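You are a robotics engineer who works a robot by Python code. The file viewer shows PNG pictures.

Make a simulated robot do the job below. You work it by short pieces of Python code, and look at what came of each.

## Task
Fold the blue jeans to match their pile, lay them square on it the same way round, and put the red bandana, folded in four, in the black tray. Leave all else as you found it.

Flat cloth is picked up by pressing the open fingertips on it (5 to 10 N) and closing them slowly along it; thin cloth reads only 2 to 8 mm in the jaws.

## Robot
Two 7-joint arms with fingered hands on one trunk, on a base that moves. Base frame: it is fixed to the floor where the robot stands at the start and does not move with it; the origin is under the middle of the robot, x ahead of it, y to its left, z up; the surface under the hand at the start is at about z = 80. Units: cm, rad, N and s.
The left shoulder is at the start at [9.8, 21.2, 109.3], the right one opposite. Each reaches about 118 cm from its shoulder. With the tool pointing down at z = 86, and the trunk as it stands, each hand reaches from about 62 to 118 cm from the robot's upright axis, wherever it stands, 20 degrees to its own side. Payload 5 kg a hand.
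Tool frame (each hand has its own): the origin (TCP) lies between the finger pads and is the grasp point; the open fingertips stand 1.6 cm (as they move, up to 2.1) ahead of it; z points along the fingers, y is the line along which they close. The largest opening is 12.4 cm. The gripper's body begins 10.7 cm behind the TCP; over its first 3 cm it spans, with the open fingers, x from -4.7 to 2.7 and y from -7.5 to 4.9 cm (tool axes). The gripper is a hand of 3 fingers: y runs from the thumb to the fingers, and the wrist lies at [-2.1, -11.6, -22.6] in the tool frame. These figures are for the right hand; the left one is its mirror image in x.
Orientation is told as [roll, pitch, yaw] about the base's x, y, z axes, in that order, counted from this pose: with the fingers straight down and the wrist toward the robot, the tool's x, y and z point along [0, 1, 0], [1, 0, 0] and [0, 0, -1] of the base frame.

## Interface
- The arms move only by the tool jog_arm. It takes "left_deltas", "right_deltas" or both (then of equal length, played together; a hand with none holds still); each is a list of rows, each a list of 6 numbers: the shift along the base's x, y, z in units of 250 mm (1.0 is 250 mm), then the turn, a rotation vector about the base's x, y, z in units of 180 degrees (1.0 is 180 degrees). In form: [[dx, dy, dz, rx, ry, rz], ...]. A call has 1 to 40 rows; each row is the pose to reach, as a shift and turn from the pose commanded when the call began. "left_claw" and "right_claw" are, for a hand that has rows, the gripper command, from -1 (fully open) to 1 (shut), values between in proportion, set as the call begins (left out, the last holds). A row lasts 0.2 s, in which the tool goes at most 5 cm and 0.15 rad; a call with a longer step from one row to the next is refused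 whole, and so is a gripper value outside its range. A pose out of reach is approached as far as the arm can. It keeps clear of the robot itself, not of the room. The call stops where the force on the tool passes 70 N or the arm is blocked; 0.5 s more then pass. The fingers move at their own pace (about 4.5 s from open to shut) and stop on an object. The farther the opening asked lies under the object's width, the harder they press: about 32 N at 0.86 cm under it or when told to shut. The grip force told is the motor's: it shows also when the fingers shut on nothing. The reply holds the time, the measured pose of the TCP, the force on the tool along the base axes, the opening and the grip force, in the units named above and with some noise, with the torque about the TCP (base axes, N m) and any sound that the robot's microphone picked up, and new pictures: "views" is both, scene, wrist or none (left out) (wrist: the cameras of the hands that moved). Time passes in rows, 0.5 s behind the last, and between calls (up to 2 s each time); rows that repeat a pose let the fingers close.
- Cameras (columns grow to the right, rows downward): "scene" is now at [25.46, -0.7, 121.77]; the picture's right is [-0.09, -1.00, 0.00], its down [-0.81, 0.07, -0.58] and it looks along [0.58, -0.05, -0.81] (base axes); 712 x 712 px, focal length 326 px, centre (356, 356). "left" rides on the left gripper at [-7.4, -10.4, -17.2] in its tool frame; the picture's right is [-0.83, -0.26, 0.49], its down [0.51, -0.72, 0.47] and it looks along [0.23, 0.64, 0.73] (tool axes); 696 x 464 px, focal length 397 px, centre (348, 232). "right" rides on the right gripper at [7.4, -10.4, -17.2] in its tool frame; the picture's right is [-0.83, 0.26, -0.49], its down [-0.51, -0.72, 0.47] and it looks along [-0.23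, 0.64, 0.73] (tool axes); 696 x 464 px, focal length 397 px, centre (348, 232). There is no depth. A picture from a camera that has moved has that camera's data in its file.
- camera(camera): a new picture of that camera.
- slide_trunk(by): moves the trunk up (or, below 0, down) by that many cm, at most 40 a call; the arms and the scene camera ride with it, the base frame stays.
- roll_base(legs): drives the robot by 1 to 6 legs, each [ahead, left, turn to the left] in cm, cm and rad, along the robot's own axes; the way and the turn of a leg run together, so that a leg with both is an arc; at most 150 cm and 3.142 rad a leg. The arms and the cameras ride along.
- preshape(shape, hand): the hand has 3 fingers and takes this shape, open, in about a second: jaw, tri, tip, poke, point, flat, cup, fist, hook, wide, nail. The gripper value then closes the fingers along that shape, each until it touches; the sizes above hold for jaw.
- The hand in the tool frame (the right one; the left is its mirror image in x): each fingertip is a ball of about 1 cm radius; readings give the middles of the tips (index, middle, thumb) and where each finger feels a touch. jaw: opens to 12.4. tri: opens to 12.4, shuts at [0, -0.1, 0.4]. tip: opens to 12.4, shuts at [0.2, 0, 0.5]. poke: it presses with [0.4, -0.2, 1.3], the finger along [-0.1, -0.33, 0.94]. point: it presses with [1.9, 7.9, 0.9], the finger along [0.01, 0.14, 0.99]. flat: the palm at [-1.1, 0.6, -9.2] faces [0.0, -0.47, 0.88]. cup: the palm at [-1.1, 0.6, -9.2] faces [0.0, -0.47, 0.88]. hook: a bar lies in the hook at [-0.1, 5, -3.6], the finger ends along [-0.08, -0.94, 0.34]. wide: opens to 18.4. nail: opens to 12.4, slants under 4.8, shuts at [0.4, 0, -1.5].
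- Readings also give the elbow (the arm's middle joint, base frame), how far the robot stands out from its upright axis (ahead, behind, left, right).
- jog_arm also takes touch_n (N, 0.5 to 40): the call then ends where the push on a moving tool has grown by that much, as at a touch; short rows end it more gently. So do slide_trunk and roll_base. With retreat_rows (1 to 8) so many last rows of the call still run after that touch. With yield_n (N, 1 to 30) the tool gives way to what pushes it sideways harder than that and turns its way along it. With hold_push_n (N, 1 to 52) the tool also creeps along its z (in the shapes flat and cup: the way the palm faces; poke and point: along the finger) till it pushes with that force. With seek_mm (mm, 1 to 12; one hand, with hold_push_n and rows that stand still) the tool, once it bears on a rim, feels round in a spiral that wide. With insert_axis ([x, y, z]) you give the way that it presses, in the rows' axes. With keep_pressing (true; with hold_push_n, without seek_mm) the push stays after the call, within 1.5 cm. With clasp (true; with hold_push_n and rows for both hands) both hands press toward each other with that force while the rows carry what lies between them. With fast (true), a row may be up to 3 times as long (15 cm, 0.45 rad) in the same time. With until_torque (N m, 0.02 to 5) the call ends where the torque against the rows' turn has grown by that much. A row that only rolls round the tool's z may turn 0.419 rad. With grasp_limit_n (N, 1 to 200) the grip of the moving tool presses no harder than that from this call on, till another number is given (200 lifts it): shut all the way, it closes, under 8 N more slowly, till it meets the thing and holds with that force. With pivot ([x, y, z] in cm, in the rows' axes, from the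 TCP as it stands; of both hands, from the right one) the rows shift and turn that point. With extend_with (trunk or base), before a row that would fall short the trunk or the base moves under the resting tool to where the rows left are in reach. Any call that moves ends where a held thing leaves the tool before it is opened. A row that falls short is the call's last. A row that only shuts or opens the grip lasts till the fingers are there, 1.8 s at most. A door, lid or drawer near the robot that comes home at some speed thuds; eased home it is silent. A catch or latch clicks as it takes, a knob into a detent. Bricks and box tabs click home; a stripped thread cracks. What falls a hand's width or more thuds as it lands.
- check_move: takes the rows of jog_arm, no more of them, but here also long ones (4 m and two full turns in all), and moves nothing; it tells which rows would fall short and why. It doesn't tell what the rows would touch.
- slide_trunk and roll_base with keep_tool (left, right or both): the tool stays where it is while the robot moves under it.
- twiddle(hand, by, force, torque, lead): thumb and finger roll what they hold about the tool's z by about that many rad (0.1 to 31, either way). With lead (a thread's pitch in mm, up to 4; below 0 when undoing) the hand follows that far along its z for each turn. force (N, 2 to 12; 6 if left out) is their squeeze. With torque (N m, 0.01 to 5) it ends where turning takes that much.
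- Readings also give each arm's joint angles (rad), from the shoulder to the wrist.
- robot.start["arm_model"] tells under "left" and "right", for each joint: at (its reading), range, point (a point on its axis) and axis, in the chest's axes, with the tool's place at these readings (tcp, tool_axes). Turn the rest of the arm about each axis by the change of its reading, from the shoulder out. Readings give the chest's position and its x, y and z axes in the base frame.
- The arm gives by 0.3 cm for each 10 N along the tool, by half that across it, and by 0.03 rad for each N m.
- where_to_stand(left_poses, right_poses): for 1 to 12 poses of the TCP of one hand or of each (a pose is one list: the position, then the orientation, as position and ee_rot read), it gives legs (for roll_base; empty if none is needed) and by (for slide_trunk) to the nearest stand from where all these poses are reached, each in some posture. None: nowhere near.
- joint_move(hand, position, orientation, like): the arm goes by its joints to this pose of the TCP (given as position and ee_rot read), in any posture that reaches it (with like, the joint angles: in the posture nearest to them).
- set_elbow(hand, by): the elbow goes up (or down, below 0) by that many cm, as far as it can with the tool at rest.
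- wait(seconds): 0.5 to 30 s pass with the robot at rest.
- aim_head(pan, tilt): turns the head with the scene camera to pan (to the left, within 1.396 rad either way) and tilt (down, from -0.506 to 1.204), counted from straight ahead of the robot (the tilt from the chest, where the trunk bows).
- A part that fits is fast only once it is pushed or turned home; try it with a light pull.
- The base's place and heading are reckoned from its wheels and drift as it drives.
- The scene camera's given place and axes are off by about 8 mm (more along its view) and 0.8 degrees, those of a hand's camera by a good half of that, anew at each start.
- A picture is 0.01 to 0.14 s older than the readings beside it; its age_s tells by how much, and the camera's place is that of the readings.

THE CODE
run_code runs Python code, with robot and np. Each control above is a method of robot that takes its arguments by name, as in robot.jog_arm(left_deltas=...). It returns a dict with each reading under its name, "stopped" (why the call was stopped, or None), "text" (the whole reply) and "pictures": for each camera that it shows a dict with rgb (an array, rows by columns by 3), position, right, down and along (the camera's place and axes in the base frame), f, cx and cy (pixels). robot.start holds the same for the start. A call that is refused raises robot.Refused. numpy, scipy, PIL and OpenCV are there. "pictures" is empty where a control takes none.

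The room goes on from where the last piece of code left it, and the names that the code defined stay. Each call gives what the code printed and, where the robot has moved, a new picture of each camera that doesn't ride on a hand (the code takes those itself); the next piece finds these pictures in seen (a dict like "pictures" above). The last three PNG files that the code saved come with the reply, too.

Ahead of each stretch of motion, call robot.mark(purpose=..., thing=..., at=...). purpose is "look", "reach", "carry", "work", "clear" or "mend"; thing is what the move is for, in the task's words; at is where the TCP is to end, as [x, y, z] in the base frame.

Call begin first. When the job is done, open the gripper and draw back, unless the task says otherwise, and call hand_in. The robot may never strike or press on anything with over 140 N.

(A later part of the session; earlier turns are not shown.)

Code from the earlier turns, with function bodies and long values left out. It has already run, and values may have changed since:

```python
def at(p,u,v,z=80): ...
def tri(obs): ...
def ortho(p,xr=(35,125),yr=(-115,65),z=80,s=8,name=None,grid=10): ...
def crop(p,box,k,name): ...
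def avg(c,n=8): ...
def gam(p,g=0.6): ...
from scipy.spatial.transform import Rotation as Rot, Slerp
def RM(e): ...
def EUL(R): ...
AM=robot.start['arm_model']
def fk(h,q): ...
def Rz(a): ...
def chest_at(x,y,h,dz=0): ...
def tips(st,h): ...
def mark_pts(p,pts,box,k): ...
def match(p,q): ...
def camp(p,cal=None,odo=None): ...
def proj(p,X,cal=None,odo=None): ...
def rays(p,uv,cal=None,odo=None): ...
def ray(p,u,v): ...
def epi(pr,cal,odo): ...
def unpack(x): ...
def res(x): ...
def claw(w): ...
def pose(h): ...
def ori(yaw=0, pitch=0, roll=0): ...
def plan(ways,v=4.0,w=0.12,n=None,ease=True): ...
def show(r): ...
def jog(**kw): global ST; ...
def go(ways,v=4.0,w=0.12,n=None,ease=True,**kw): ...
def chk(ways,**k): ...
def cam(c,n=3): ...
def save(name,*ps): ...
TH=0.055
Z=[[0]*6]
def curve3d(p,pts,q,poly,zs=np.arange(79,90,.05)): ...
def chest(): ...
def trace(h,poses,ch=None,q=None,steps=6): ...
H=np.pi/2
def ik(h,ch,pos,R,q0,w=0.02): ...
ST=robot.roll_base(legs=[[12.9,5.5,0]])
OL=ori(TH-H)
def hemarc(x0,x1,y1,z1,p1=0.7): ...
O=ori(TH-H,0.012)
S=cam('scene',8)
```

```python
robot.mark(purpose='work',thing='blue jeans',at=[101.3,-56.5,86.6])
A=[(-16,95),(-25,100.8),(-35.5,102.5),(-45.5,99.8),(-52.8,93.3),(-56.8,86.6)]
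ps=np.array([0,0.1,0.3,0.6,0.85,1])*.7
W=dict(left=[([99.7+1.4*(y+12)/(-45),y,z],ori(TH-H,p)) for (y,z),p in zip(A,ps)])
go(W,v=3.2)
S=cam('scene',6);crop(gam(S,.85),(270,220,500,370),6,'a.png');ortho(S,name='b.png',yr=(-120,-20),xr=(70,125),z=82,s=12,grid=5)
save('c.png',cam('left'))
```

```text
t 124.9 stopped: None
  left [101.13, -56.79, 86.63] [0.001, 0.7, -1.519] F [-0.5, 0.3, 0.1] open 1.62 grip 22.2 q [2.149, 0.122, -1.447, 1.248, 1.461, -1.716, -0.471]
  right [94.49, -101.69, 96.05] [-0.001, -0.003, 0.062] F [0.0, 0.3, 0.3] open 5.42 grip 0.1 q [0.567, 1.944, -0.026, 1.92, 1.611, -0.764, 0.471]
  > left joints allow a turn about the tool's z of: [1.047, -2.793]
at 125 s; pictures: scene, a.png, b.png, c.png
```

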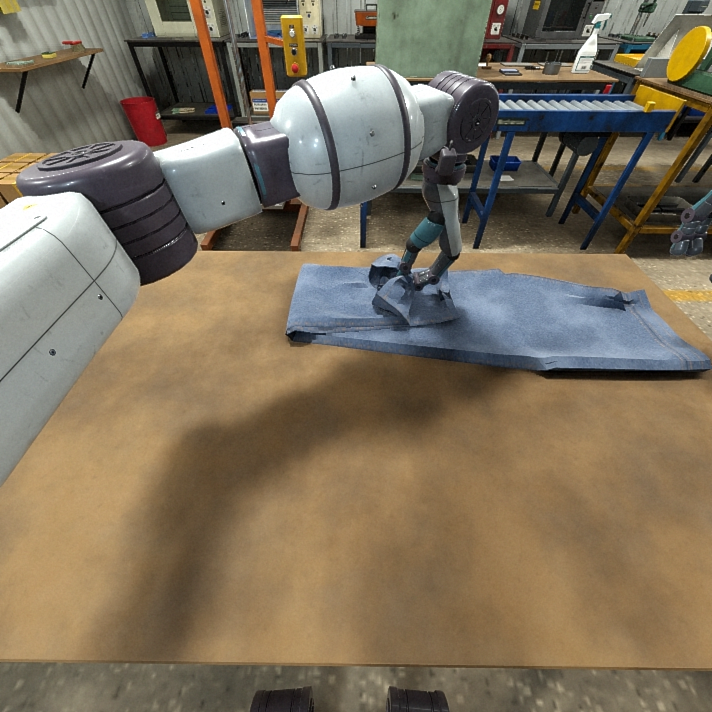

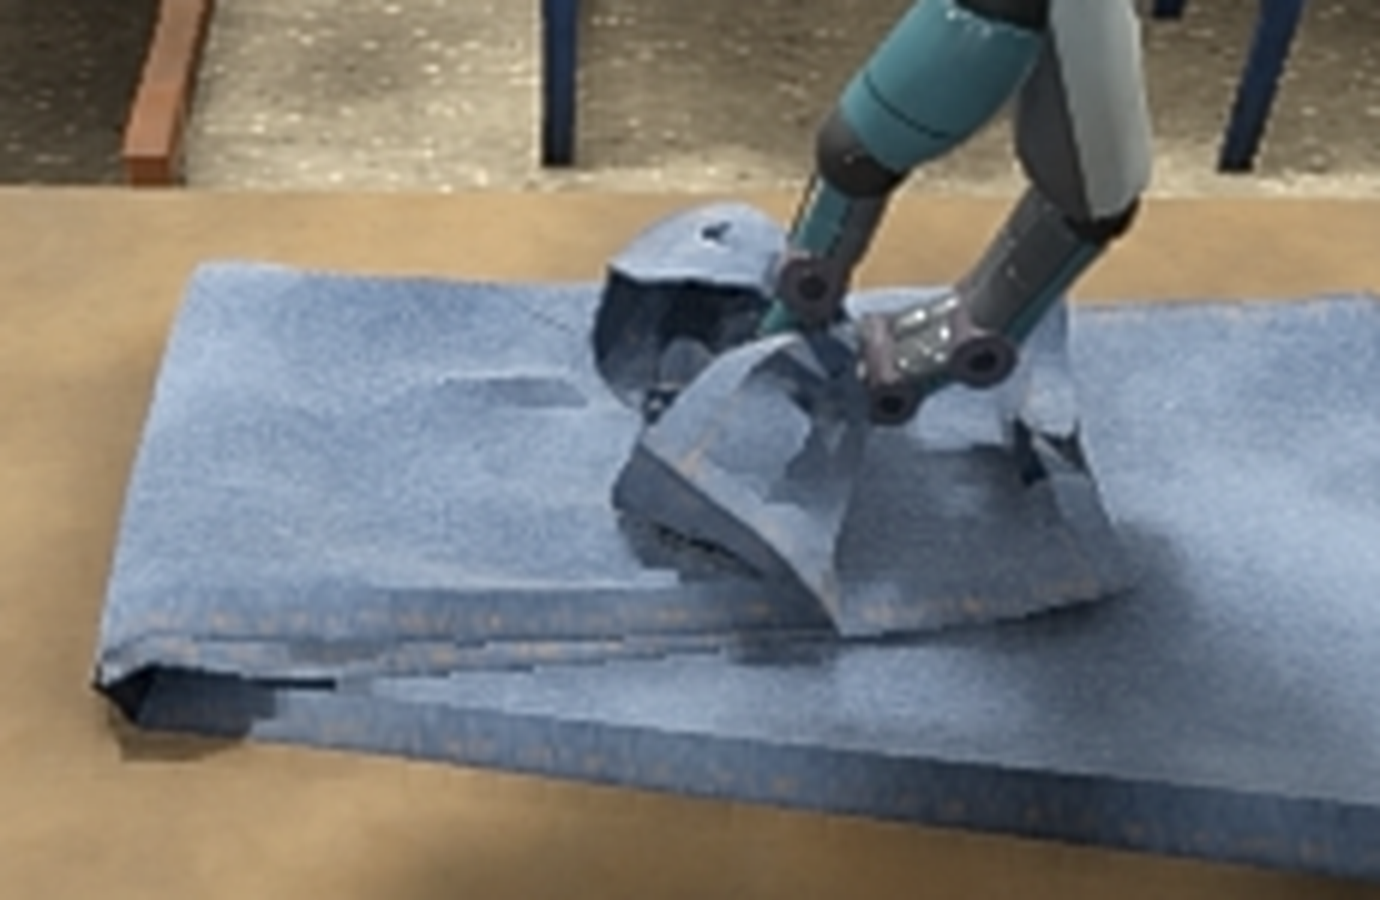

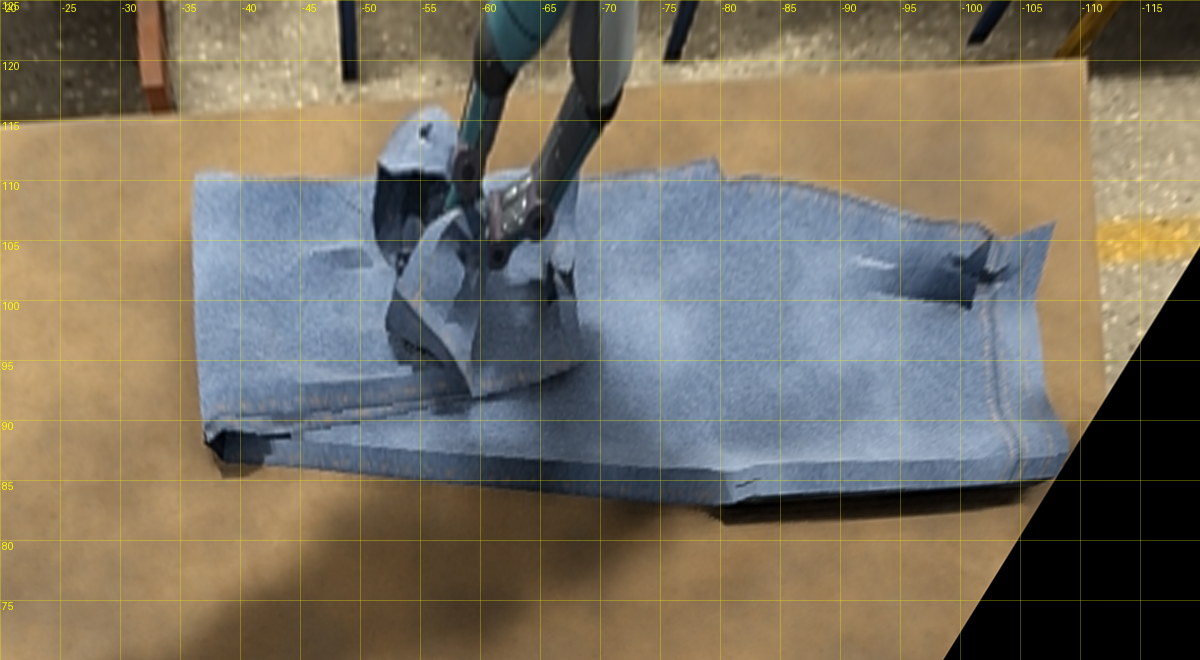

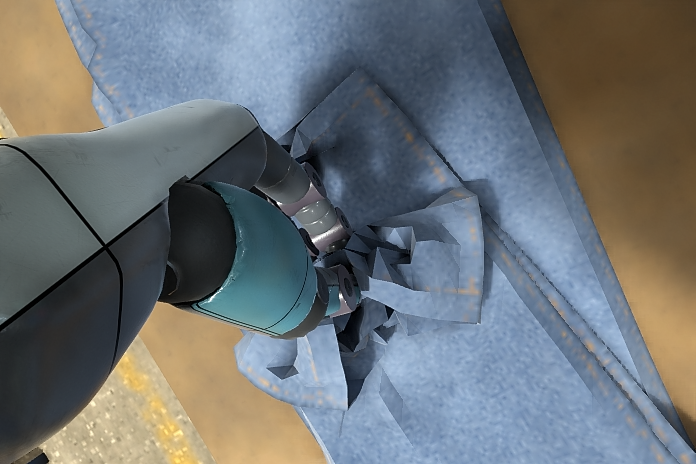

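```python
robot.mark(purpose='clear',thing='blue jeans',at=[101.1,-58,87])
go(dict(left=[([101.1,-58,87],ori(TH-H,0.1))]),w=0.07,left_claw=claw(9))
S=cam('scene',6);crop(gam(S,.85),(270,220,500,370),6,'a.png');save('c.png',cam('left'))
```

```text
t 127.8 stopped: None
  left [101.09, -58.04, 87.01] [0.0, 0.1, -1.513] F [-0.8, -0.1, 0.8] open 9.11 grip 0.0 q [1.962, 0.34, -1.185, 1.447, 1.588, -1.37, -0.545]
  right [94.51, -101.69, 96.04] [-0.001, -0.003, 0.062] F [0.1, -0.1, -0.2] open 5.42 grip 0.1 q [0.567, 1.944, -0.026, 1.92, 1.613, -0.764, 0.471]
  > left joints allow a turn about the tool's z of: [2.269, -3.665]
at 128 s; pictures: scene, a.png, c.png
```

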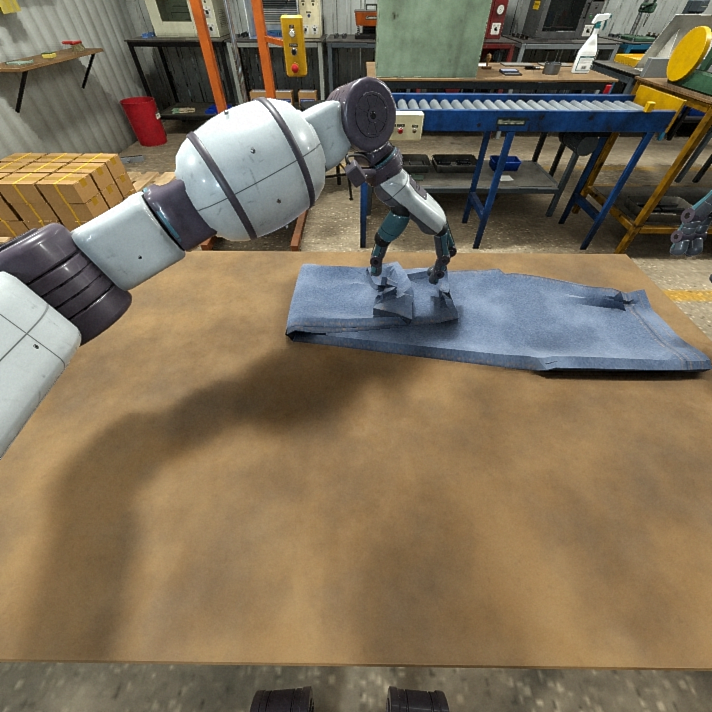

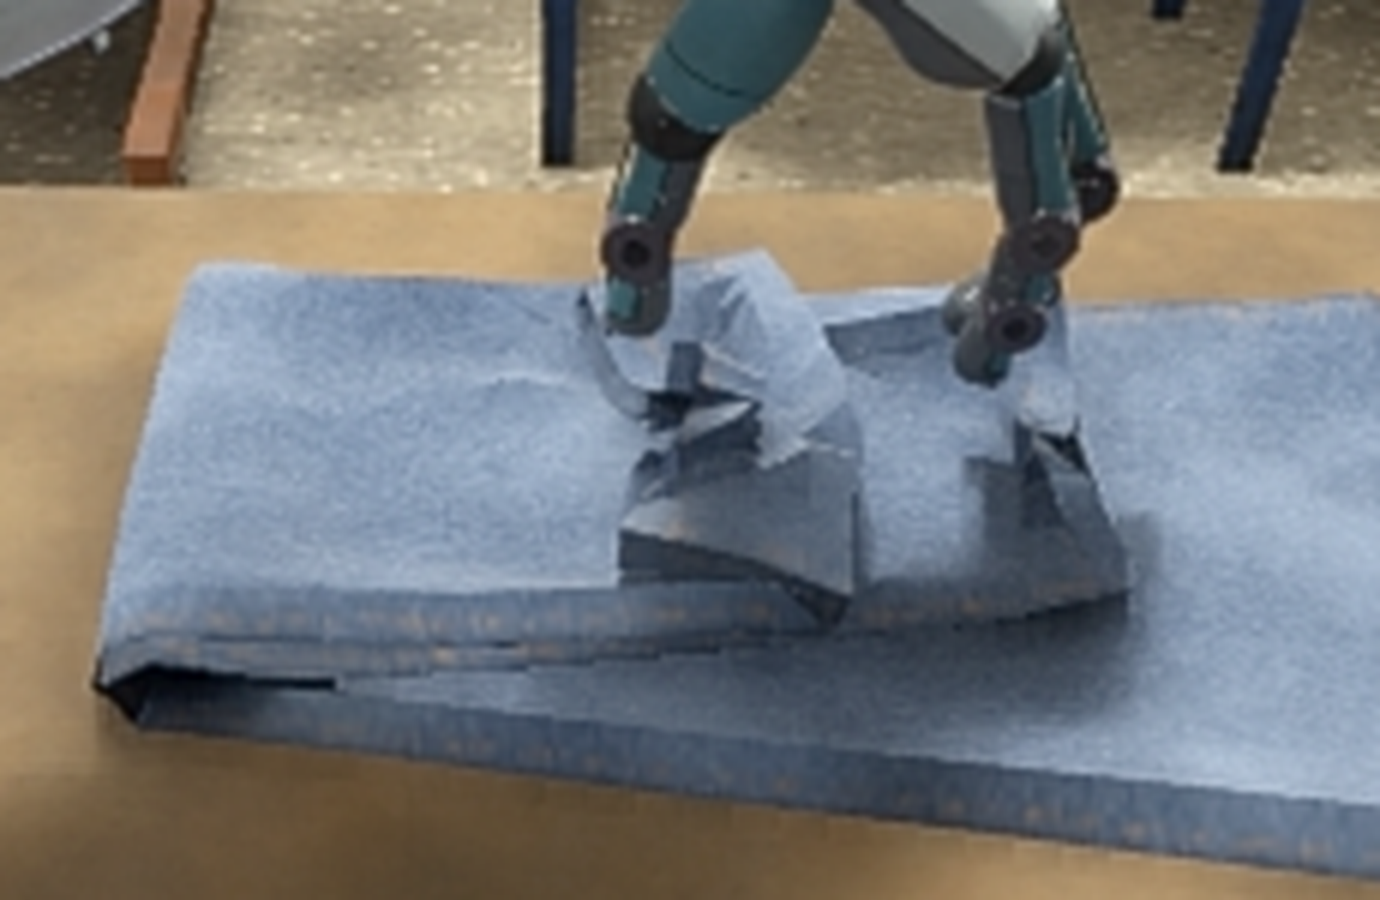

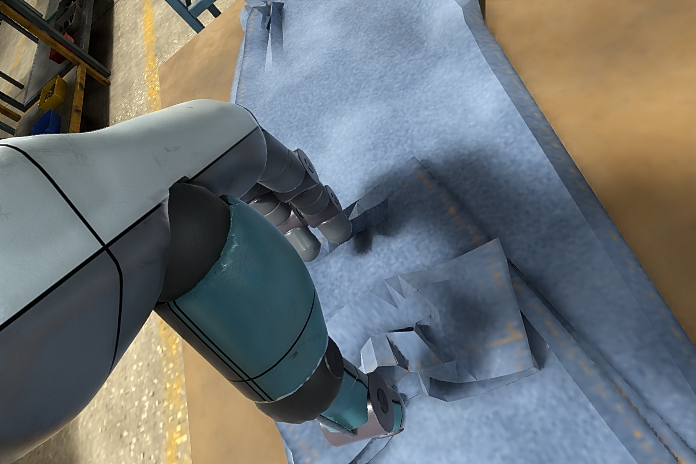

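```python
robot.mark(purpose='mend',thing='blue jeans',at=[101.5,-67,87])
O=ori(TH-H,-0.55)
W=dict(left=[([101,-53,89.5],ori(TH-H,-.4)),([101,-52.5,86.4],O),([101,-54.5,85.8],O),([101.1,-58,85.9],O),([101.3,-62,86.7],O),([101.5,-67.5,87.2],O)])
t=robot.check_move(**plan(W,v=1.6,w=.1))['text'];print(t)
if t.startswith('every row'):
    go(W,v=1.6,w=.1)
    S=cam('scene',6);crop(gam(S,.85),(270,220,500,370),6,'a.png');save('c.png',cam('left'))
```

```text
every row is in reach
left fingertips at the last pose, as now bent (base frame): [[101.0, -72.5, 89.6], [103.4, -72.3, 89.6], [101.3, -63.0, 84.0]]
t 131.3 stopped: stopped in row 12 (left hand): the arm was blocked (forearm on something outside); the commanded pose is now the measured one
  left [101.32, -53.36, 86.29] [0.007, -0.548, -1.517] F [-0.3, -0.5, -0.7] open 9.11 grip 0.1 q [1.641, 0.529, -0.911, 1.513, 1.97, -1.052, -0.962]
  right [94.49, -101.59, 96.13] [-0.002, -0.005, 0.065] F [-0.4, 0.3, 0.4] open 5.42 grip 0.1 q [0.567, 1.944, -0.026, 1.92, 1.613, -0.764, 0.471]
  > left joints allow a turn about the tool's z of: [2.269, -3.491]
  > the left forearm leant on something, up to 71 N
  > hardest press of base, trunk or arm so far: 67 N
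  > stops so far: 1
  > stopped in row 12 (left hand): the arm was blocked (forearm on something outside); the commanded pose is now the measured one
at 131 s; hardest press of base, trunk or arm so far: 67 N; pictures: scene, a.png, c.png
```

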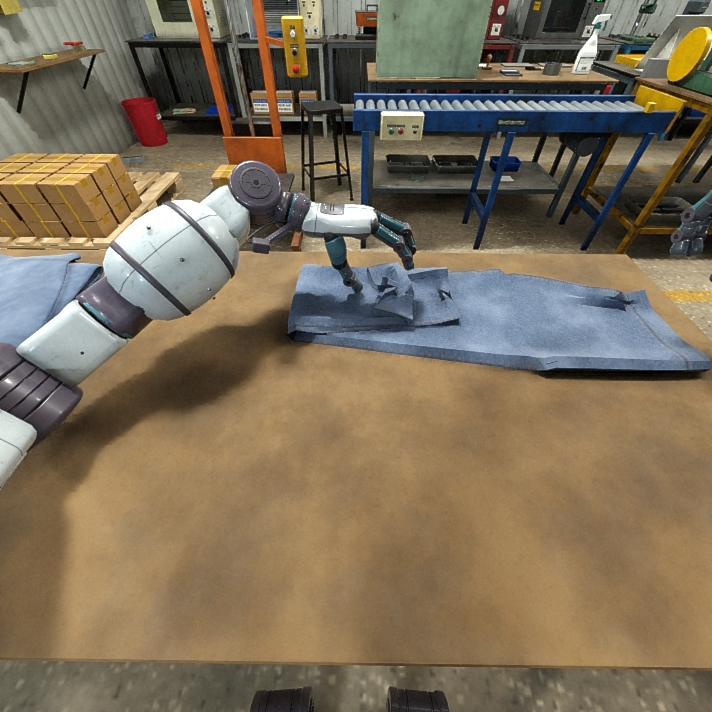

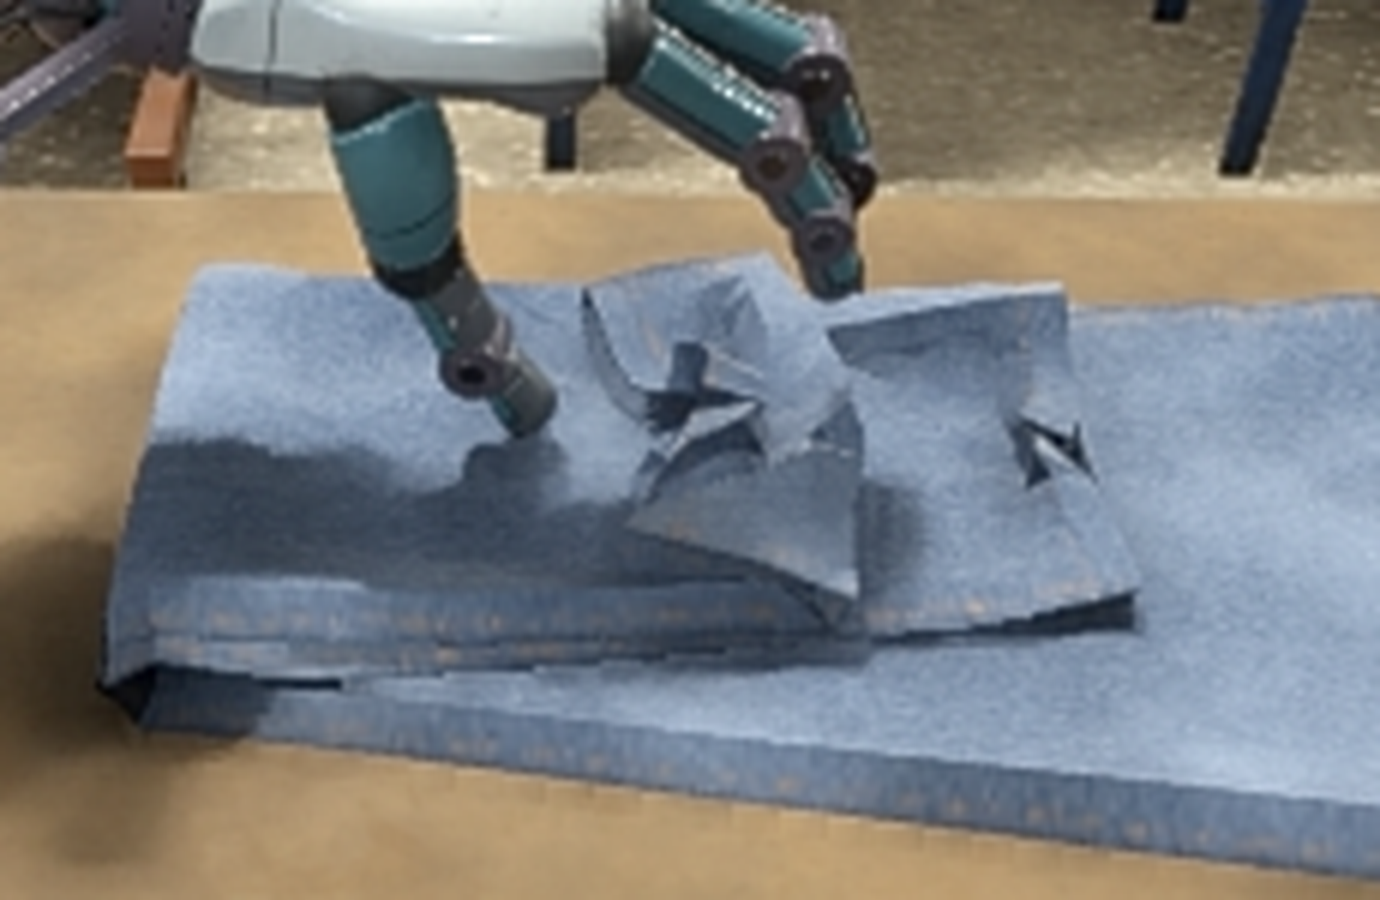

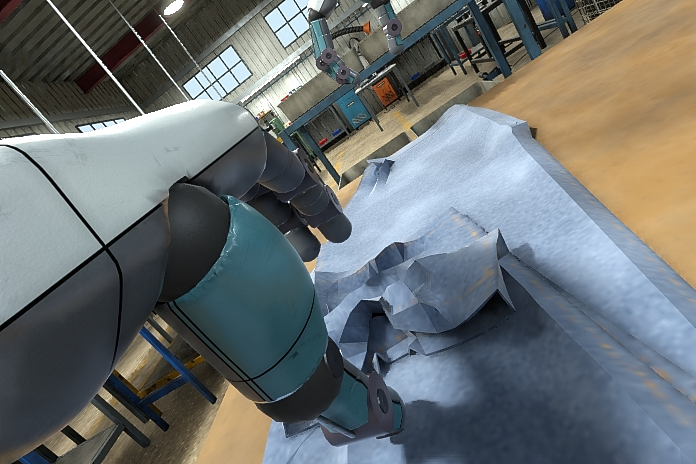

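```python
print(ST['text'])
ch=chest();print([(ch[1]@p+ch[0]).round(1) for p in fk('left',np.array(ST['left_joint angles']))[2]])
crop(S,(0,170,300,500),4,'a.png')
```

```text
clock: 131.3
left_position: [101.32, -53.36, 86.29]
left_ee_rot: [0.007, -0.548, -1.517]
left_wrist_force: [-0.3, -0.5, -0.7]
left_torque: [-0.05, -0.03, 0.04]
left_opening: 9.11
left_gripper_force: 0.1
left_shape: jaw
left_fingertips: [[-0.76, 5.5, 0.46], [1.63, 5.48, 0.52], [-0.03, -5.43, 0.43]]
left_joint angles: [1.641, 0.529, -0.911, 1.513, 1.97, -1.052, -0.962]
left_elbow: [66.79, -7.2, 88.6]
right_position: [94.49, -101.59, 96.13]
right_ee_rot: [-0.002, -0.005, 0.065]
right_wrist_force: [-0.4, 0.3, 0.4]
right_torque: [-0.05, -0.03, -0.01]
right_opening: 5.42
right_gripper_force: 0.1
right_shape: jaw
right_fingertips: [[0.86, 3.69, 0.53], [-1.61, 3.78, 0.45], [-0.15, -3.9, 0.3]]
right_joint angles: [0.567, 1.944, -0.026, 1.92, 1.613, -0.764, 0.471]
right_elbow: [41.5, -117.8, 126.41]
left joints allow a turn about the tool's z of: [2.269, -3.491]
the left forearm leant on something, up to 71 N
trunk travel left (down, up): [-28.2, 28.2]
robot x, y, heading: [22.88, -53.15, 0.067]
stands out: [87.0, 30.0, 53.0, 75.0]
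chest position: [30.72, -52.68, 110.45]
chest axes: [[0.809, 0.0559, -0.5852], [-0.0688, 0.9976, 0.0002], [0.5838, 0.0401, 0.8109]]
head pan, tilt: [-0.002, 0.848]
hardest press of base, trunk or arm so far: 67 N
stops so far: 1
stopped in row 12 (left hand): the arm was blocked (forearm on something outside); the commanded pose is now the measured one
[array([ 31.5, -39.8, 109.3]), array([ 30.9, -31.4, 109.3]), array([ 40.9, -23.5, 102.8]), array([66.8, -7.2, 88.6]), array([ 79.7, -13.6,  91. ]), array([102.1, -31.7,  99.5]), array([102.4, -36.8,  97.5])]
at 131 s; hardest press of base, trunk or arm so far: 67 N; pictures: a.png
```

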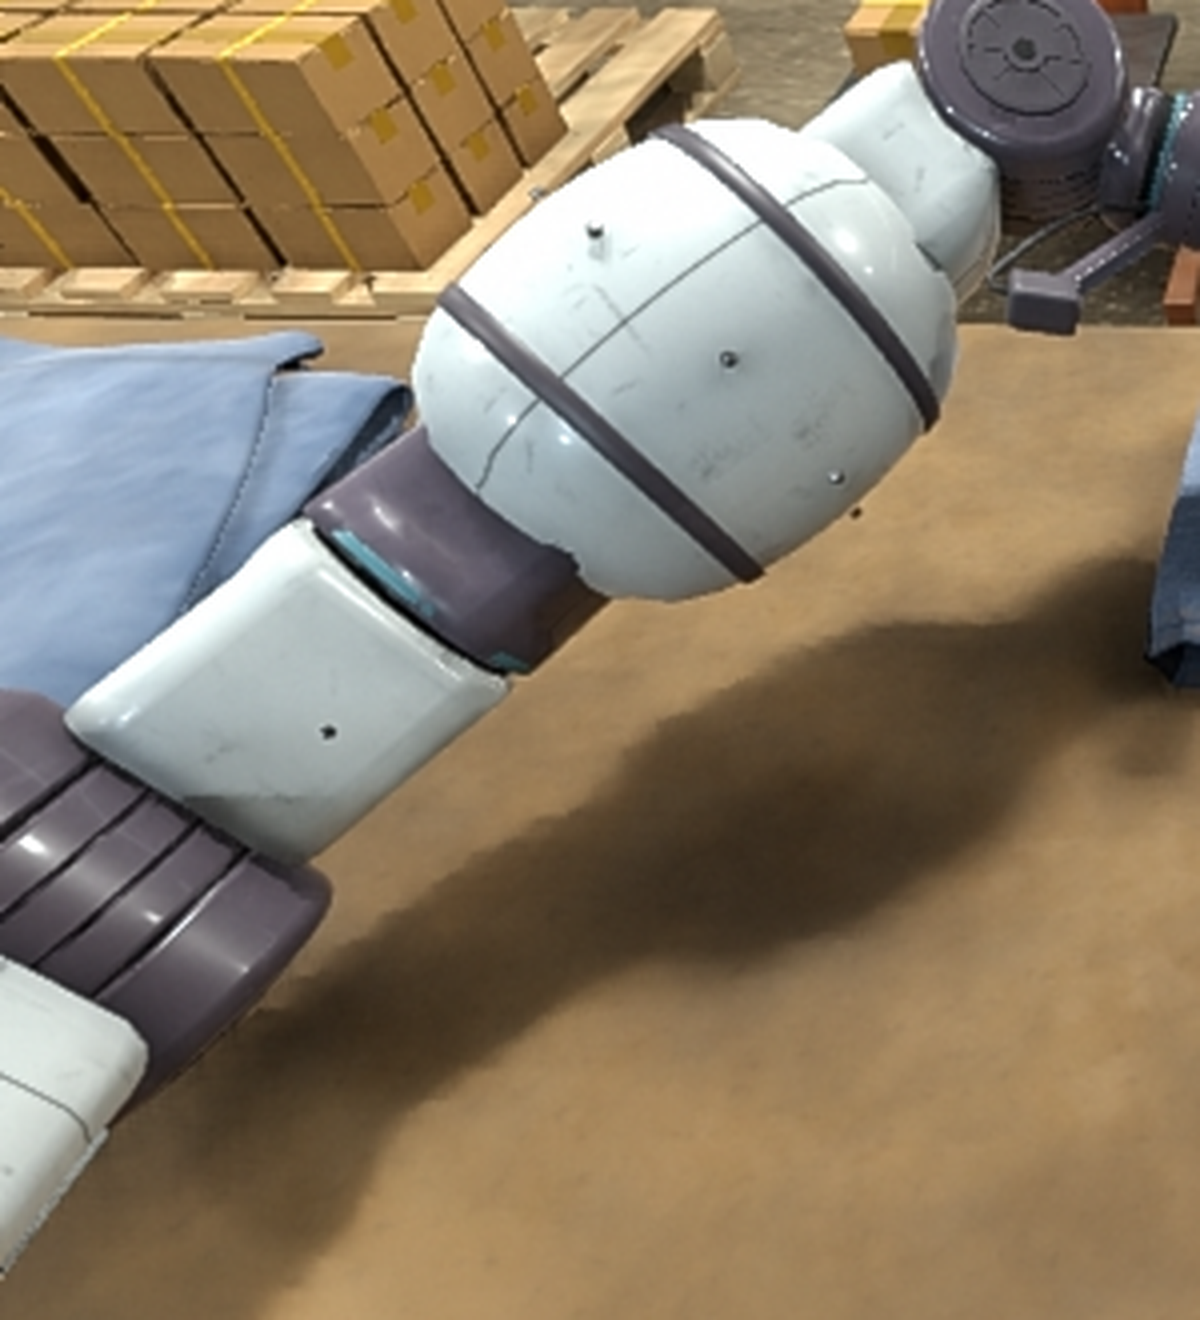

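```python
def show(r):
    print('t',r['clock'],'stopped:',r['stopped'])
    for h in('left','right'):
        print(' ',h,r[h+'_position'],r[h+'_ee_rot'],'F',r[h+'_wrist_force'],'open',r[h+'_opening'],'grip',r[h+'_gripper_force'],'elbow',r[h+'_elbow'],'q',r[h+'_joint angles'])
    known=('clock','left_','right_','trunk','robot x','stands','chest','head','left joints','right joints','hardest','stops so far')
    for l in r['text'].split('\n'):
        if not l.startswith(known) or 'touch' in l or 'feel' in l: print('  >',l)
def predict(kw):
    out={};ch=chest()
    for h in('left','right'):
        if h+'_deltas' not in kw: continue
        q=np.array(ST[h+'_joint angles']);p0,Q0=pose(h);zs=[];es=[];zw=[]
        for d in np.array(kw[h+'_deltas']):
            q,e=ik0(h,ch,p0+d[:3]*25,Rot.from_rotvec(d[3:]*np.pi).as_matrix()@Q0,q);P_=fk(h,q)[2]
            zs.append((ch[1]@P_[3]+ch[0])[2]);zw.append((ch[1]@P_[5]+ch[0])[2]);es.append(e)
        out[h]=(round(min(zs),1),round(zs[-1],1),round(min(zw),1),round(max(es),1))
    return out
def ik0(h,ch,pos,R,q):
    rg=np.array(AM[h]['range']); pc=ch[1].T@(np.array(pos)-ch[0]); Rc=ch[1].T@R; q=np.array(q,float)
    def err(q):
        p,Rq,_=fk(h,q); return np.r_[p-pc,30*Rot.from_matrix(Rq@Rc.T).as_rotvec()]
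    for it in range(4):
        e=err(q); J=np.array([(err(q+1e-4*np.eye(7)[i])-e)/1e-4 for i in range(7)]).T
        q=np.clip(q-J.T@np.linalg.solve(J@J.T+0.5*np.eye(6),e),rg[:,0]+.02,rg[:,1]-.02)
    return q,np.linalg.norm(err(q))
def go(ways,v=4.0,w=0.12,n=None,ease=True,zmin=99,**kw):
    pl=plan(ways,v,w,n,ease); pr=predict(pl); print('pred (elbow min, end, wrist min, err)',pr)
    t=robot.check_move(**pl)['text']
    if not t.startswith('every row'): raise RuntimeError(t)
    if min(x[0] for x in pr.values())<zmin: raise RuntimeError('elbow low')
    return jog(**pl,**kw)
robot.mark(purpose='mend',thing='blue jeans',at=[101.3,-53.4,86.3])
ST=robot.set_elbow(hand='left',by=25);show(ST)
```

```text
t 133.3 stopped: None
  left [101.39, -53.27, 86.26] [0.009, -0.548, -1.517] F [-0.3, -0.4, -0.8] open 9.11 grip 0.0 elbow [69.62, -3.0, 108.81] q [2.199, 0.637, -1.787, 1.511, 2.824, -0.693, -1.457]
  right [94.56, -101.59, 96.06] [-0.002, -0.003, 0.065] F [-0.1, 0.0, 0.0] open 5.42 grip 0.0 elbow [41.58, -117.8, 126.5] q [0.562, 1.944, -0.024, 1.92, 1.609, -0.763, 0.473]
  > left hand out of reach, approached as far as the arm can: row 1
at 133 s; hardest press of base, trunk or arm so far: 67 N; pictures: scene
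```

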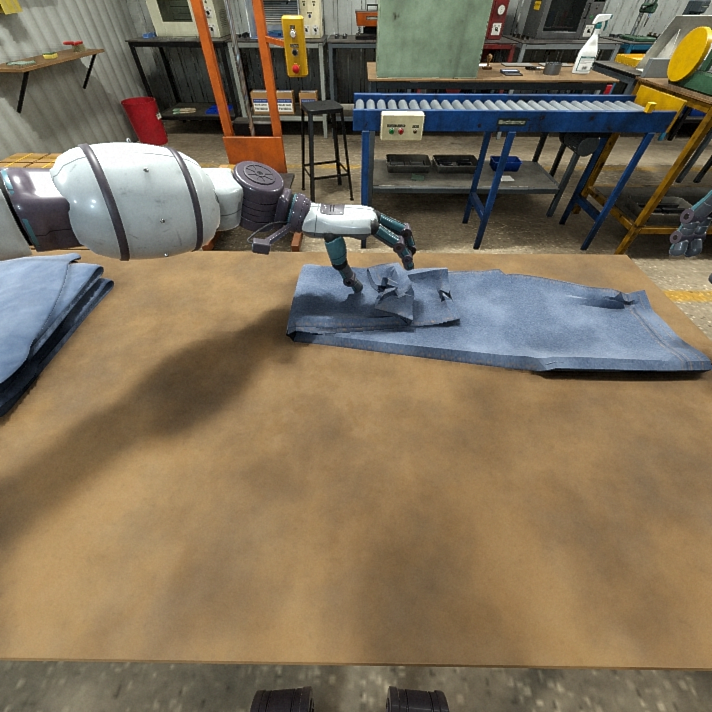

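```python
O=ori(TH-H,-0.5)
go(dict(left=[([101.2,-54.8,85.3],O),([101.2,-58,85.3],O),([101.3,-62,86],ori(TH-H,-.45))]),v=1.3)
S=cam('scene',6);crop(gam(S,.85),(270,220,500,370),6,'a.png');save('c.png',cam('left'))
```

```text
pred (elbow min, end, wrist min, err) {'left': (np.float64(108.9), np.float64(112.3), np.float64(99.4), np.float64(0.0))}
t 135.7 stopped: None
  left [101.22, -62.08, 85.98] [-0.003, -0.452, -1.517] F [-0.4, -0.2, -0.3] open 9.11 grip 0.1 elbow [73.2, -8.79, 106.39] q [2.138, 0.497, -1.653, 1.489, 2.461, -0.667, -1.108]
  right [94.57, -101.54, 96.07] [-0.002, -0.003, 0.065] F [0.6, 0.3, 0.1] open 5.42 grip 0.1 elbow [41.6, -117.78, 126.4] q [0.567, 1.944, -0.026, 1.92, 1.613, -0.764, 0.471]
at 136 s; hardest press of base, trunk or arm so far: 67 N; pictures: scene, a.png, c.png
```

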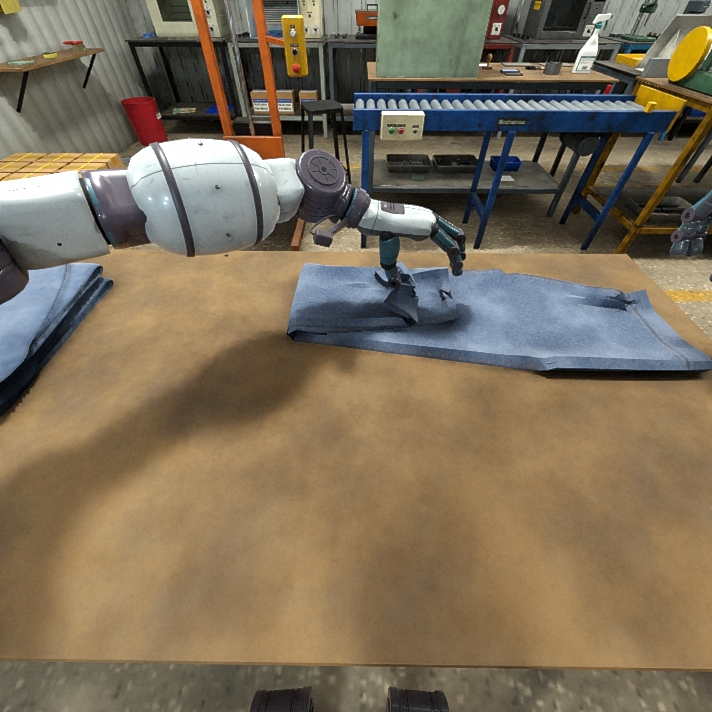

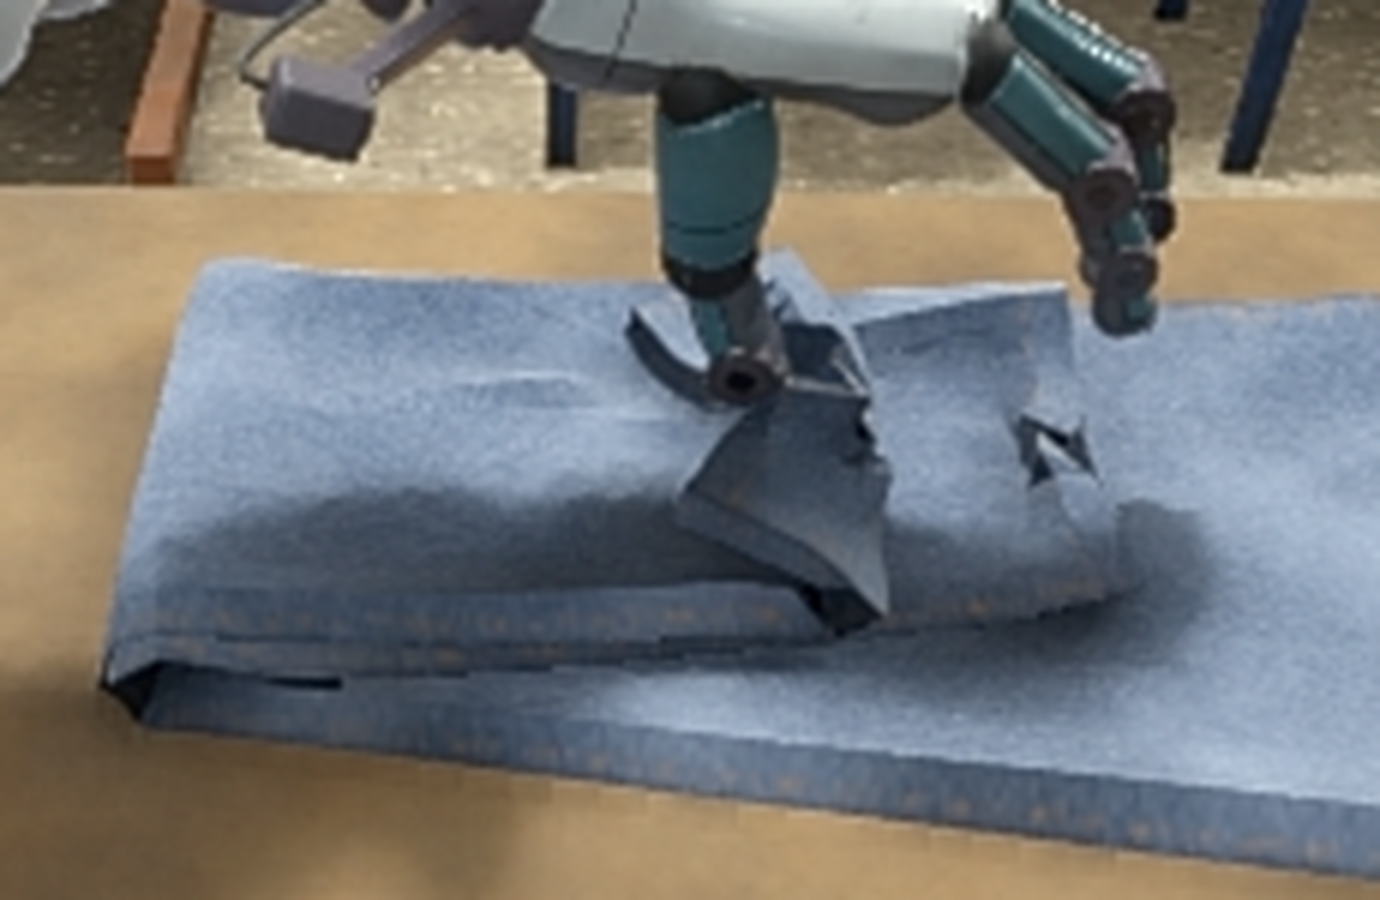

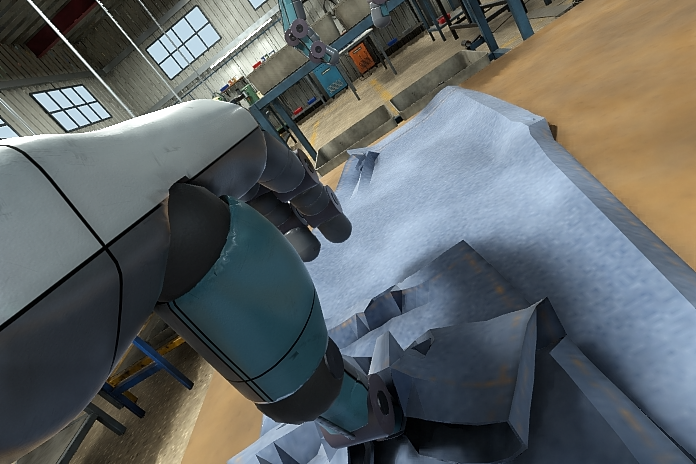

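```python
O=ori(TH-H,-0.4)
go(dict(left=[([101.3,-63.3,87.5],O),([101.4,-65.8,88.3],O),([101.5,-68.8,87.6],O),([101.6,-72,86.4],O)]),v=1.3)
S=cam('scene',6);crop(gam(S,.85),(270,220,520,370),5.5,'a.png');save('c.png',cam('left'))
```

```text
pred (elbow min, end, wrist min, err) {'left': (np.float64(106.9), np.float64(108.9), np.float64(101.8), np.float64(0.0))}
t 138.5 stopped: None
  left [101.67, -71.98, 86.39] [-0.002, -0.398, -1.517] F [-0.6, -0.5, 0.0] open 9.11 grip 0.1 elbow [76.7, -17.09, 108.7] q [2.192, 0.307, -1.709, 1.396, 2.402, -0.607, -0.977]
  right [94.57, -101.56, 96.07] [-0.002, -0.003, 0.065] F [0.2, 0.2, 0.0] open 5.42 grip 0.0 elbow [41.6, -117.78, 126.4] q [0.564, 1.944, -0.024, 1.92, 1.611, -0.763, 0.471]
at 139 s; hardest press of base, trunk or arm so far: 67 N; pictures: scene, a.png, c.png
```

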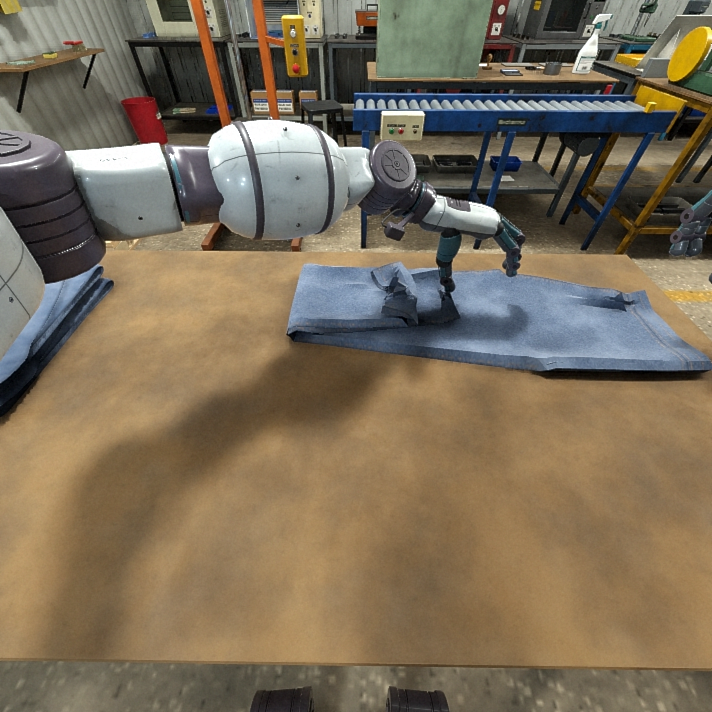

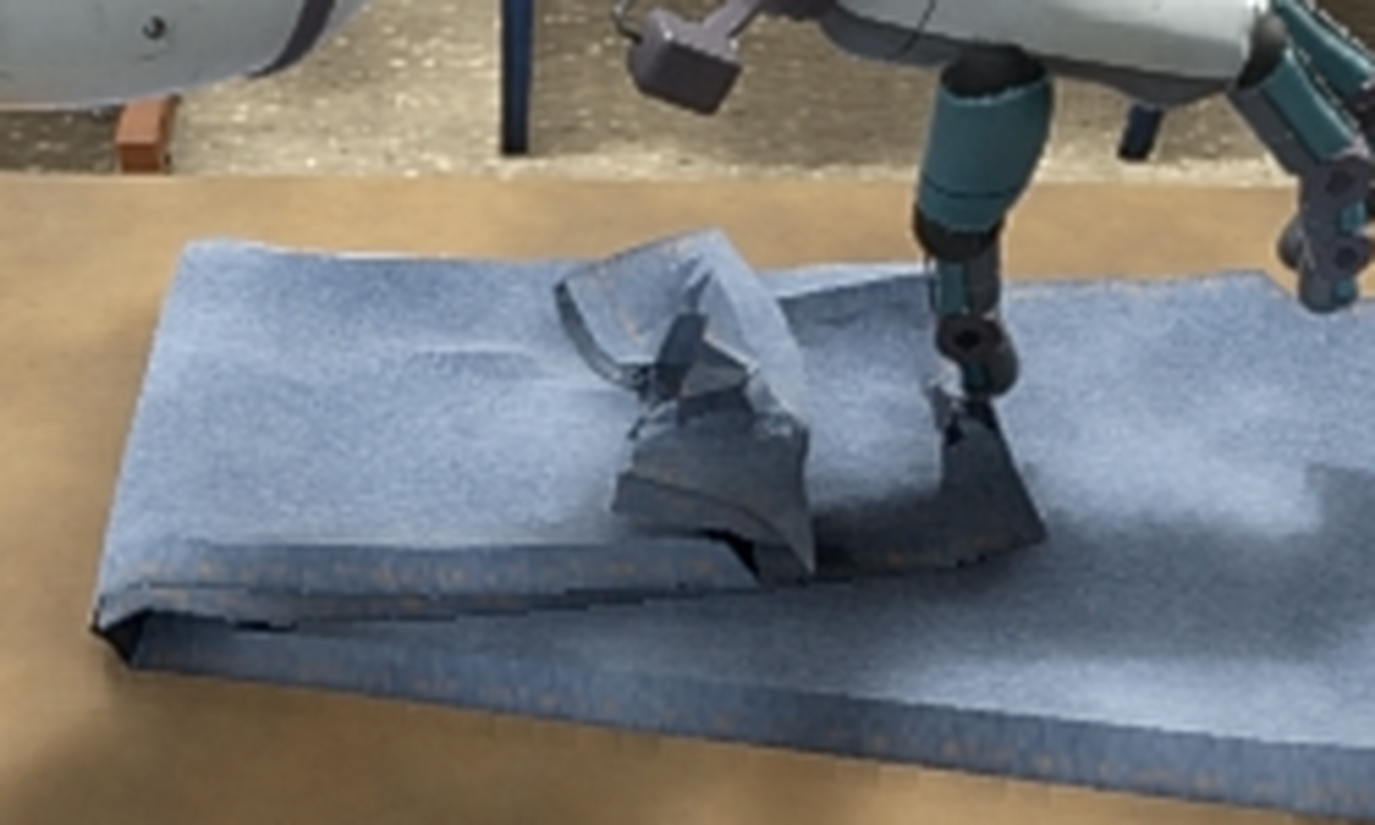

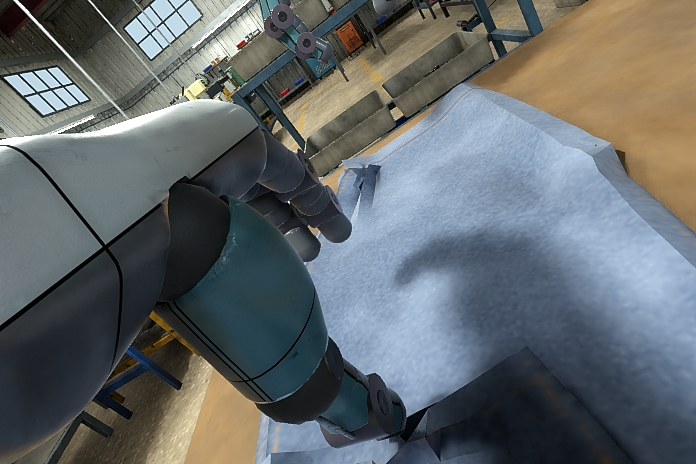

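```python
ortho(S,name='b.png',yr=(-80,-30),xr=(80,120),z=84.5,s=22,grid=5)
OS=ori(TH,-0.04,-0.3)
robot.mark(purpose='mend',thing='blue jeans',at=[101,-46.5,85])
go(dict(left=[([101.5,-70,93],ori(TH-1.2,-.3)),([101,-52,92],ori(TH-.3,-.1,-.2)),([101,-46.5,86],OS)]),v=3.5,w=.13,left_claw=claw(8))
S=cam('scene',6);crop(gam(S,.85),(270,220,520,370),5.5,'a.png');Lx=cam('left');save('c.png',Lx)
print(tips(ST,'left'))
```

```text
pred (elbow min, end, wrist min, err) {'left': (np.float64(110.2), np.float64(139.8), np.float64(103.8), np.float64(29.3))}
t 143.9 stopped: stopped in row 16 (left hand): the arm was blocked (forearm on something outside); the commanded pose is now the measured one
  left [101.03, -48.15, 88.59] [-0.274, -0.065, -0.032] F [-0.6, -0.3, -0.2] open 8.15 grip 0.1 elbow [66.41, -7.5, 87.6] q [1.609, 0.518, -0.829, 1.941, 0.731, -1.492, 0.998]
  right [94.55, -101.64, 96.03] [0.0, -0.003, 0.065] F [0.2, 0.1, 0.0] open 5.42 grip 0.0 elbow [41.6, -117.78, 126.4] q [0.565, 1.944, -0.026, 1.92, 1.611, -0.764, 0.471]
  > the left forearm leant on something, up to 24 N
  > stopped in row 16 (left hand): the arm was blocked (forearm on something outside); the commanded pose is now the measured one
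[[105.82 -49.17  88.68]
 [106.14 -46.92  88.  ]
 [ 95.95 -48.06  87.88]]
at 144 s; hardest press of base, trunk or arm so far: 67 N; pictures: scene, b.png, a.png, c.png
```

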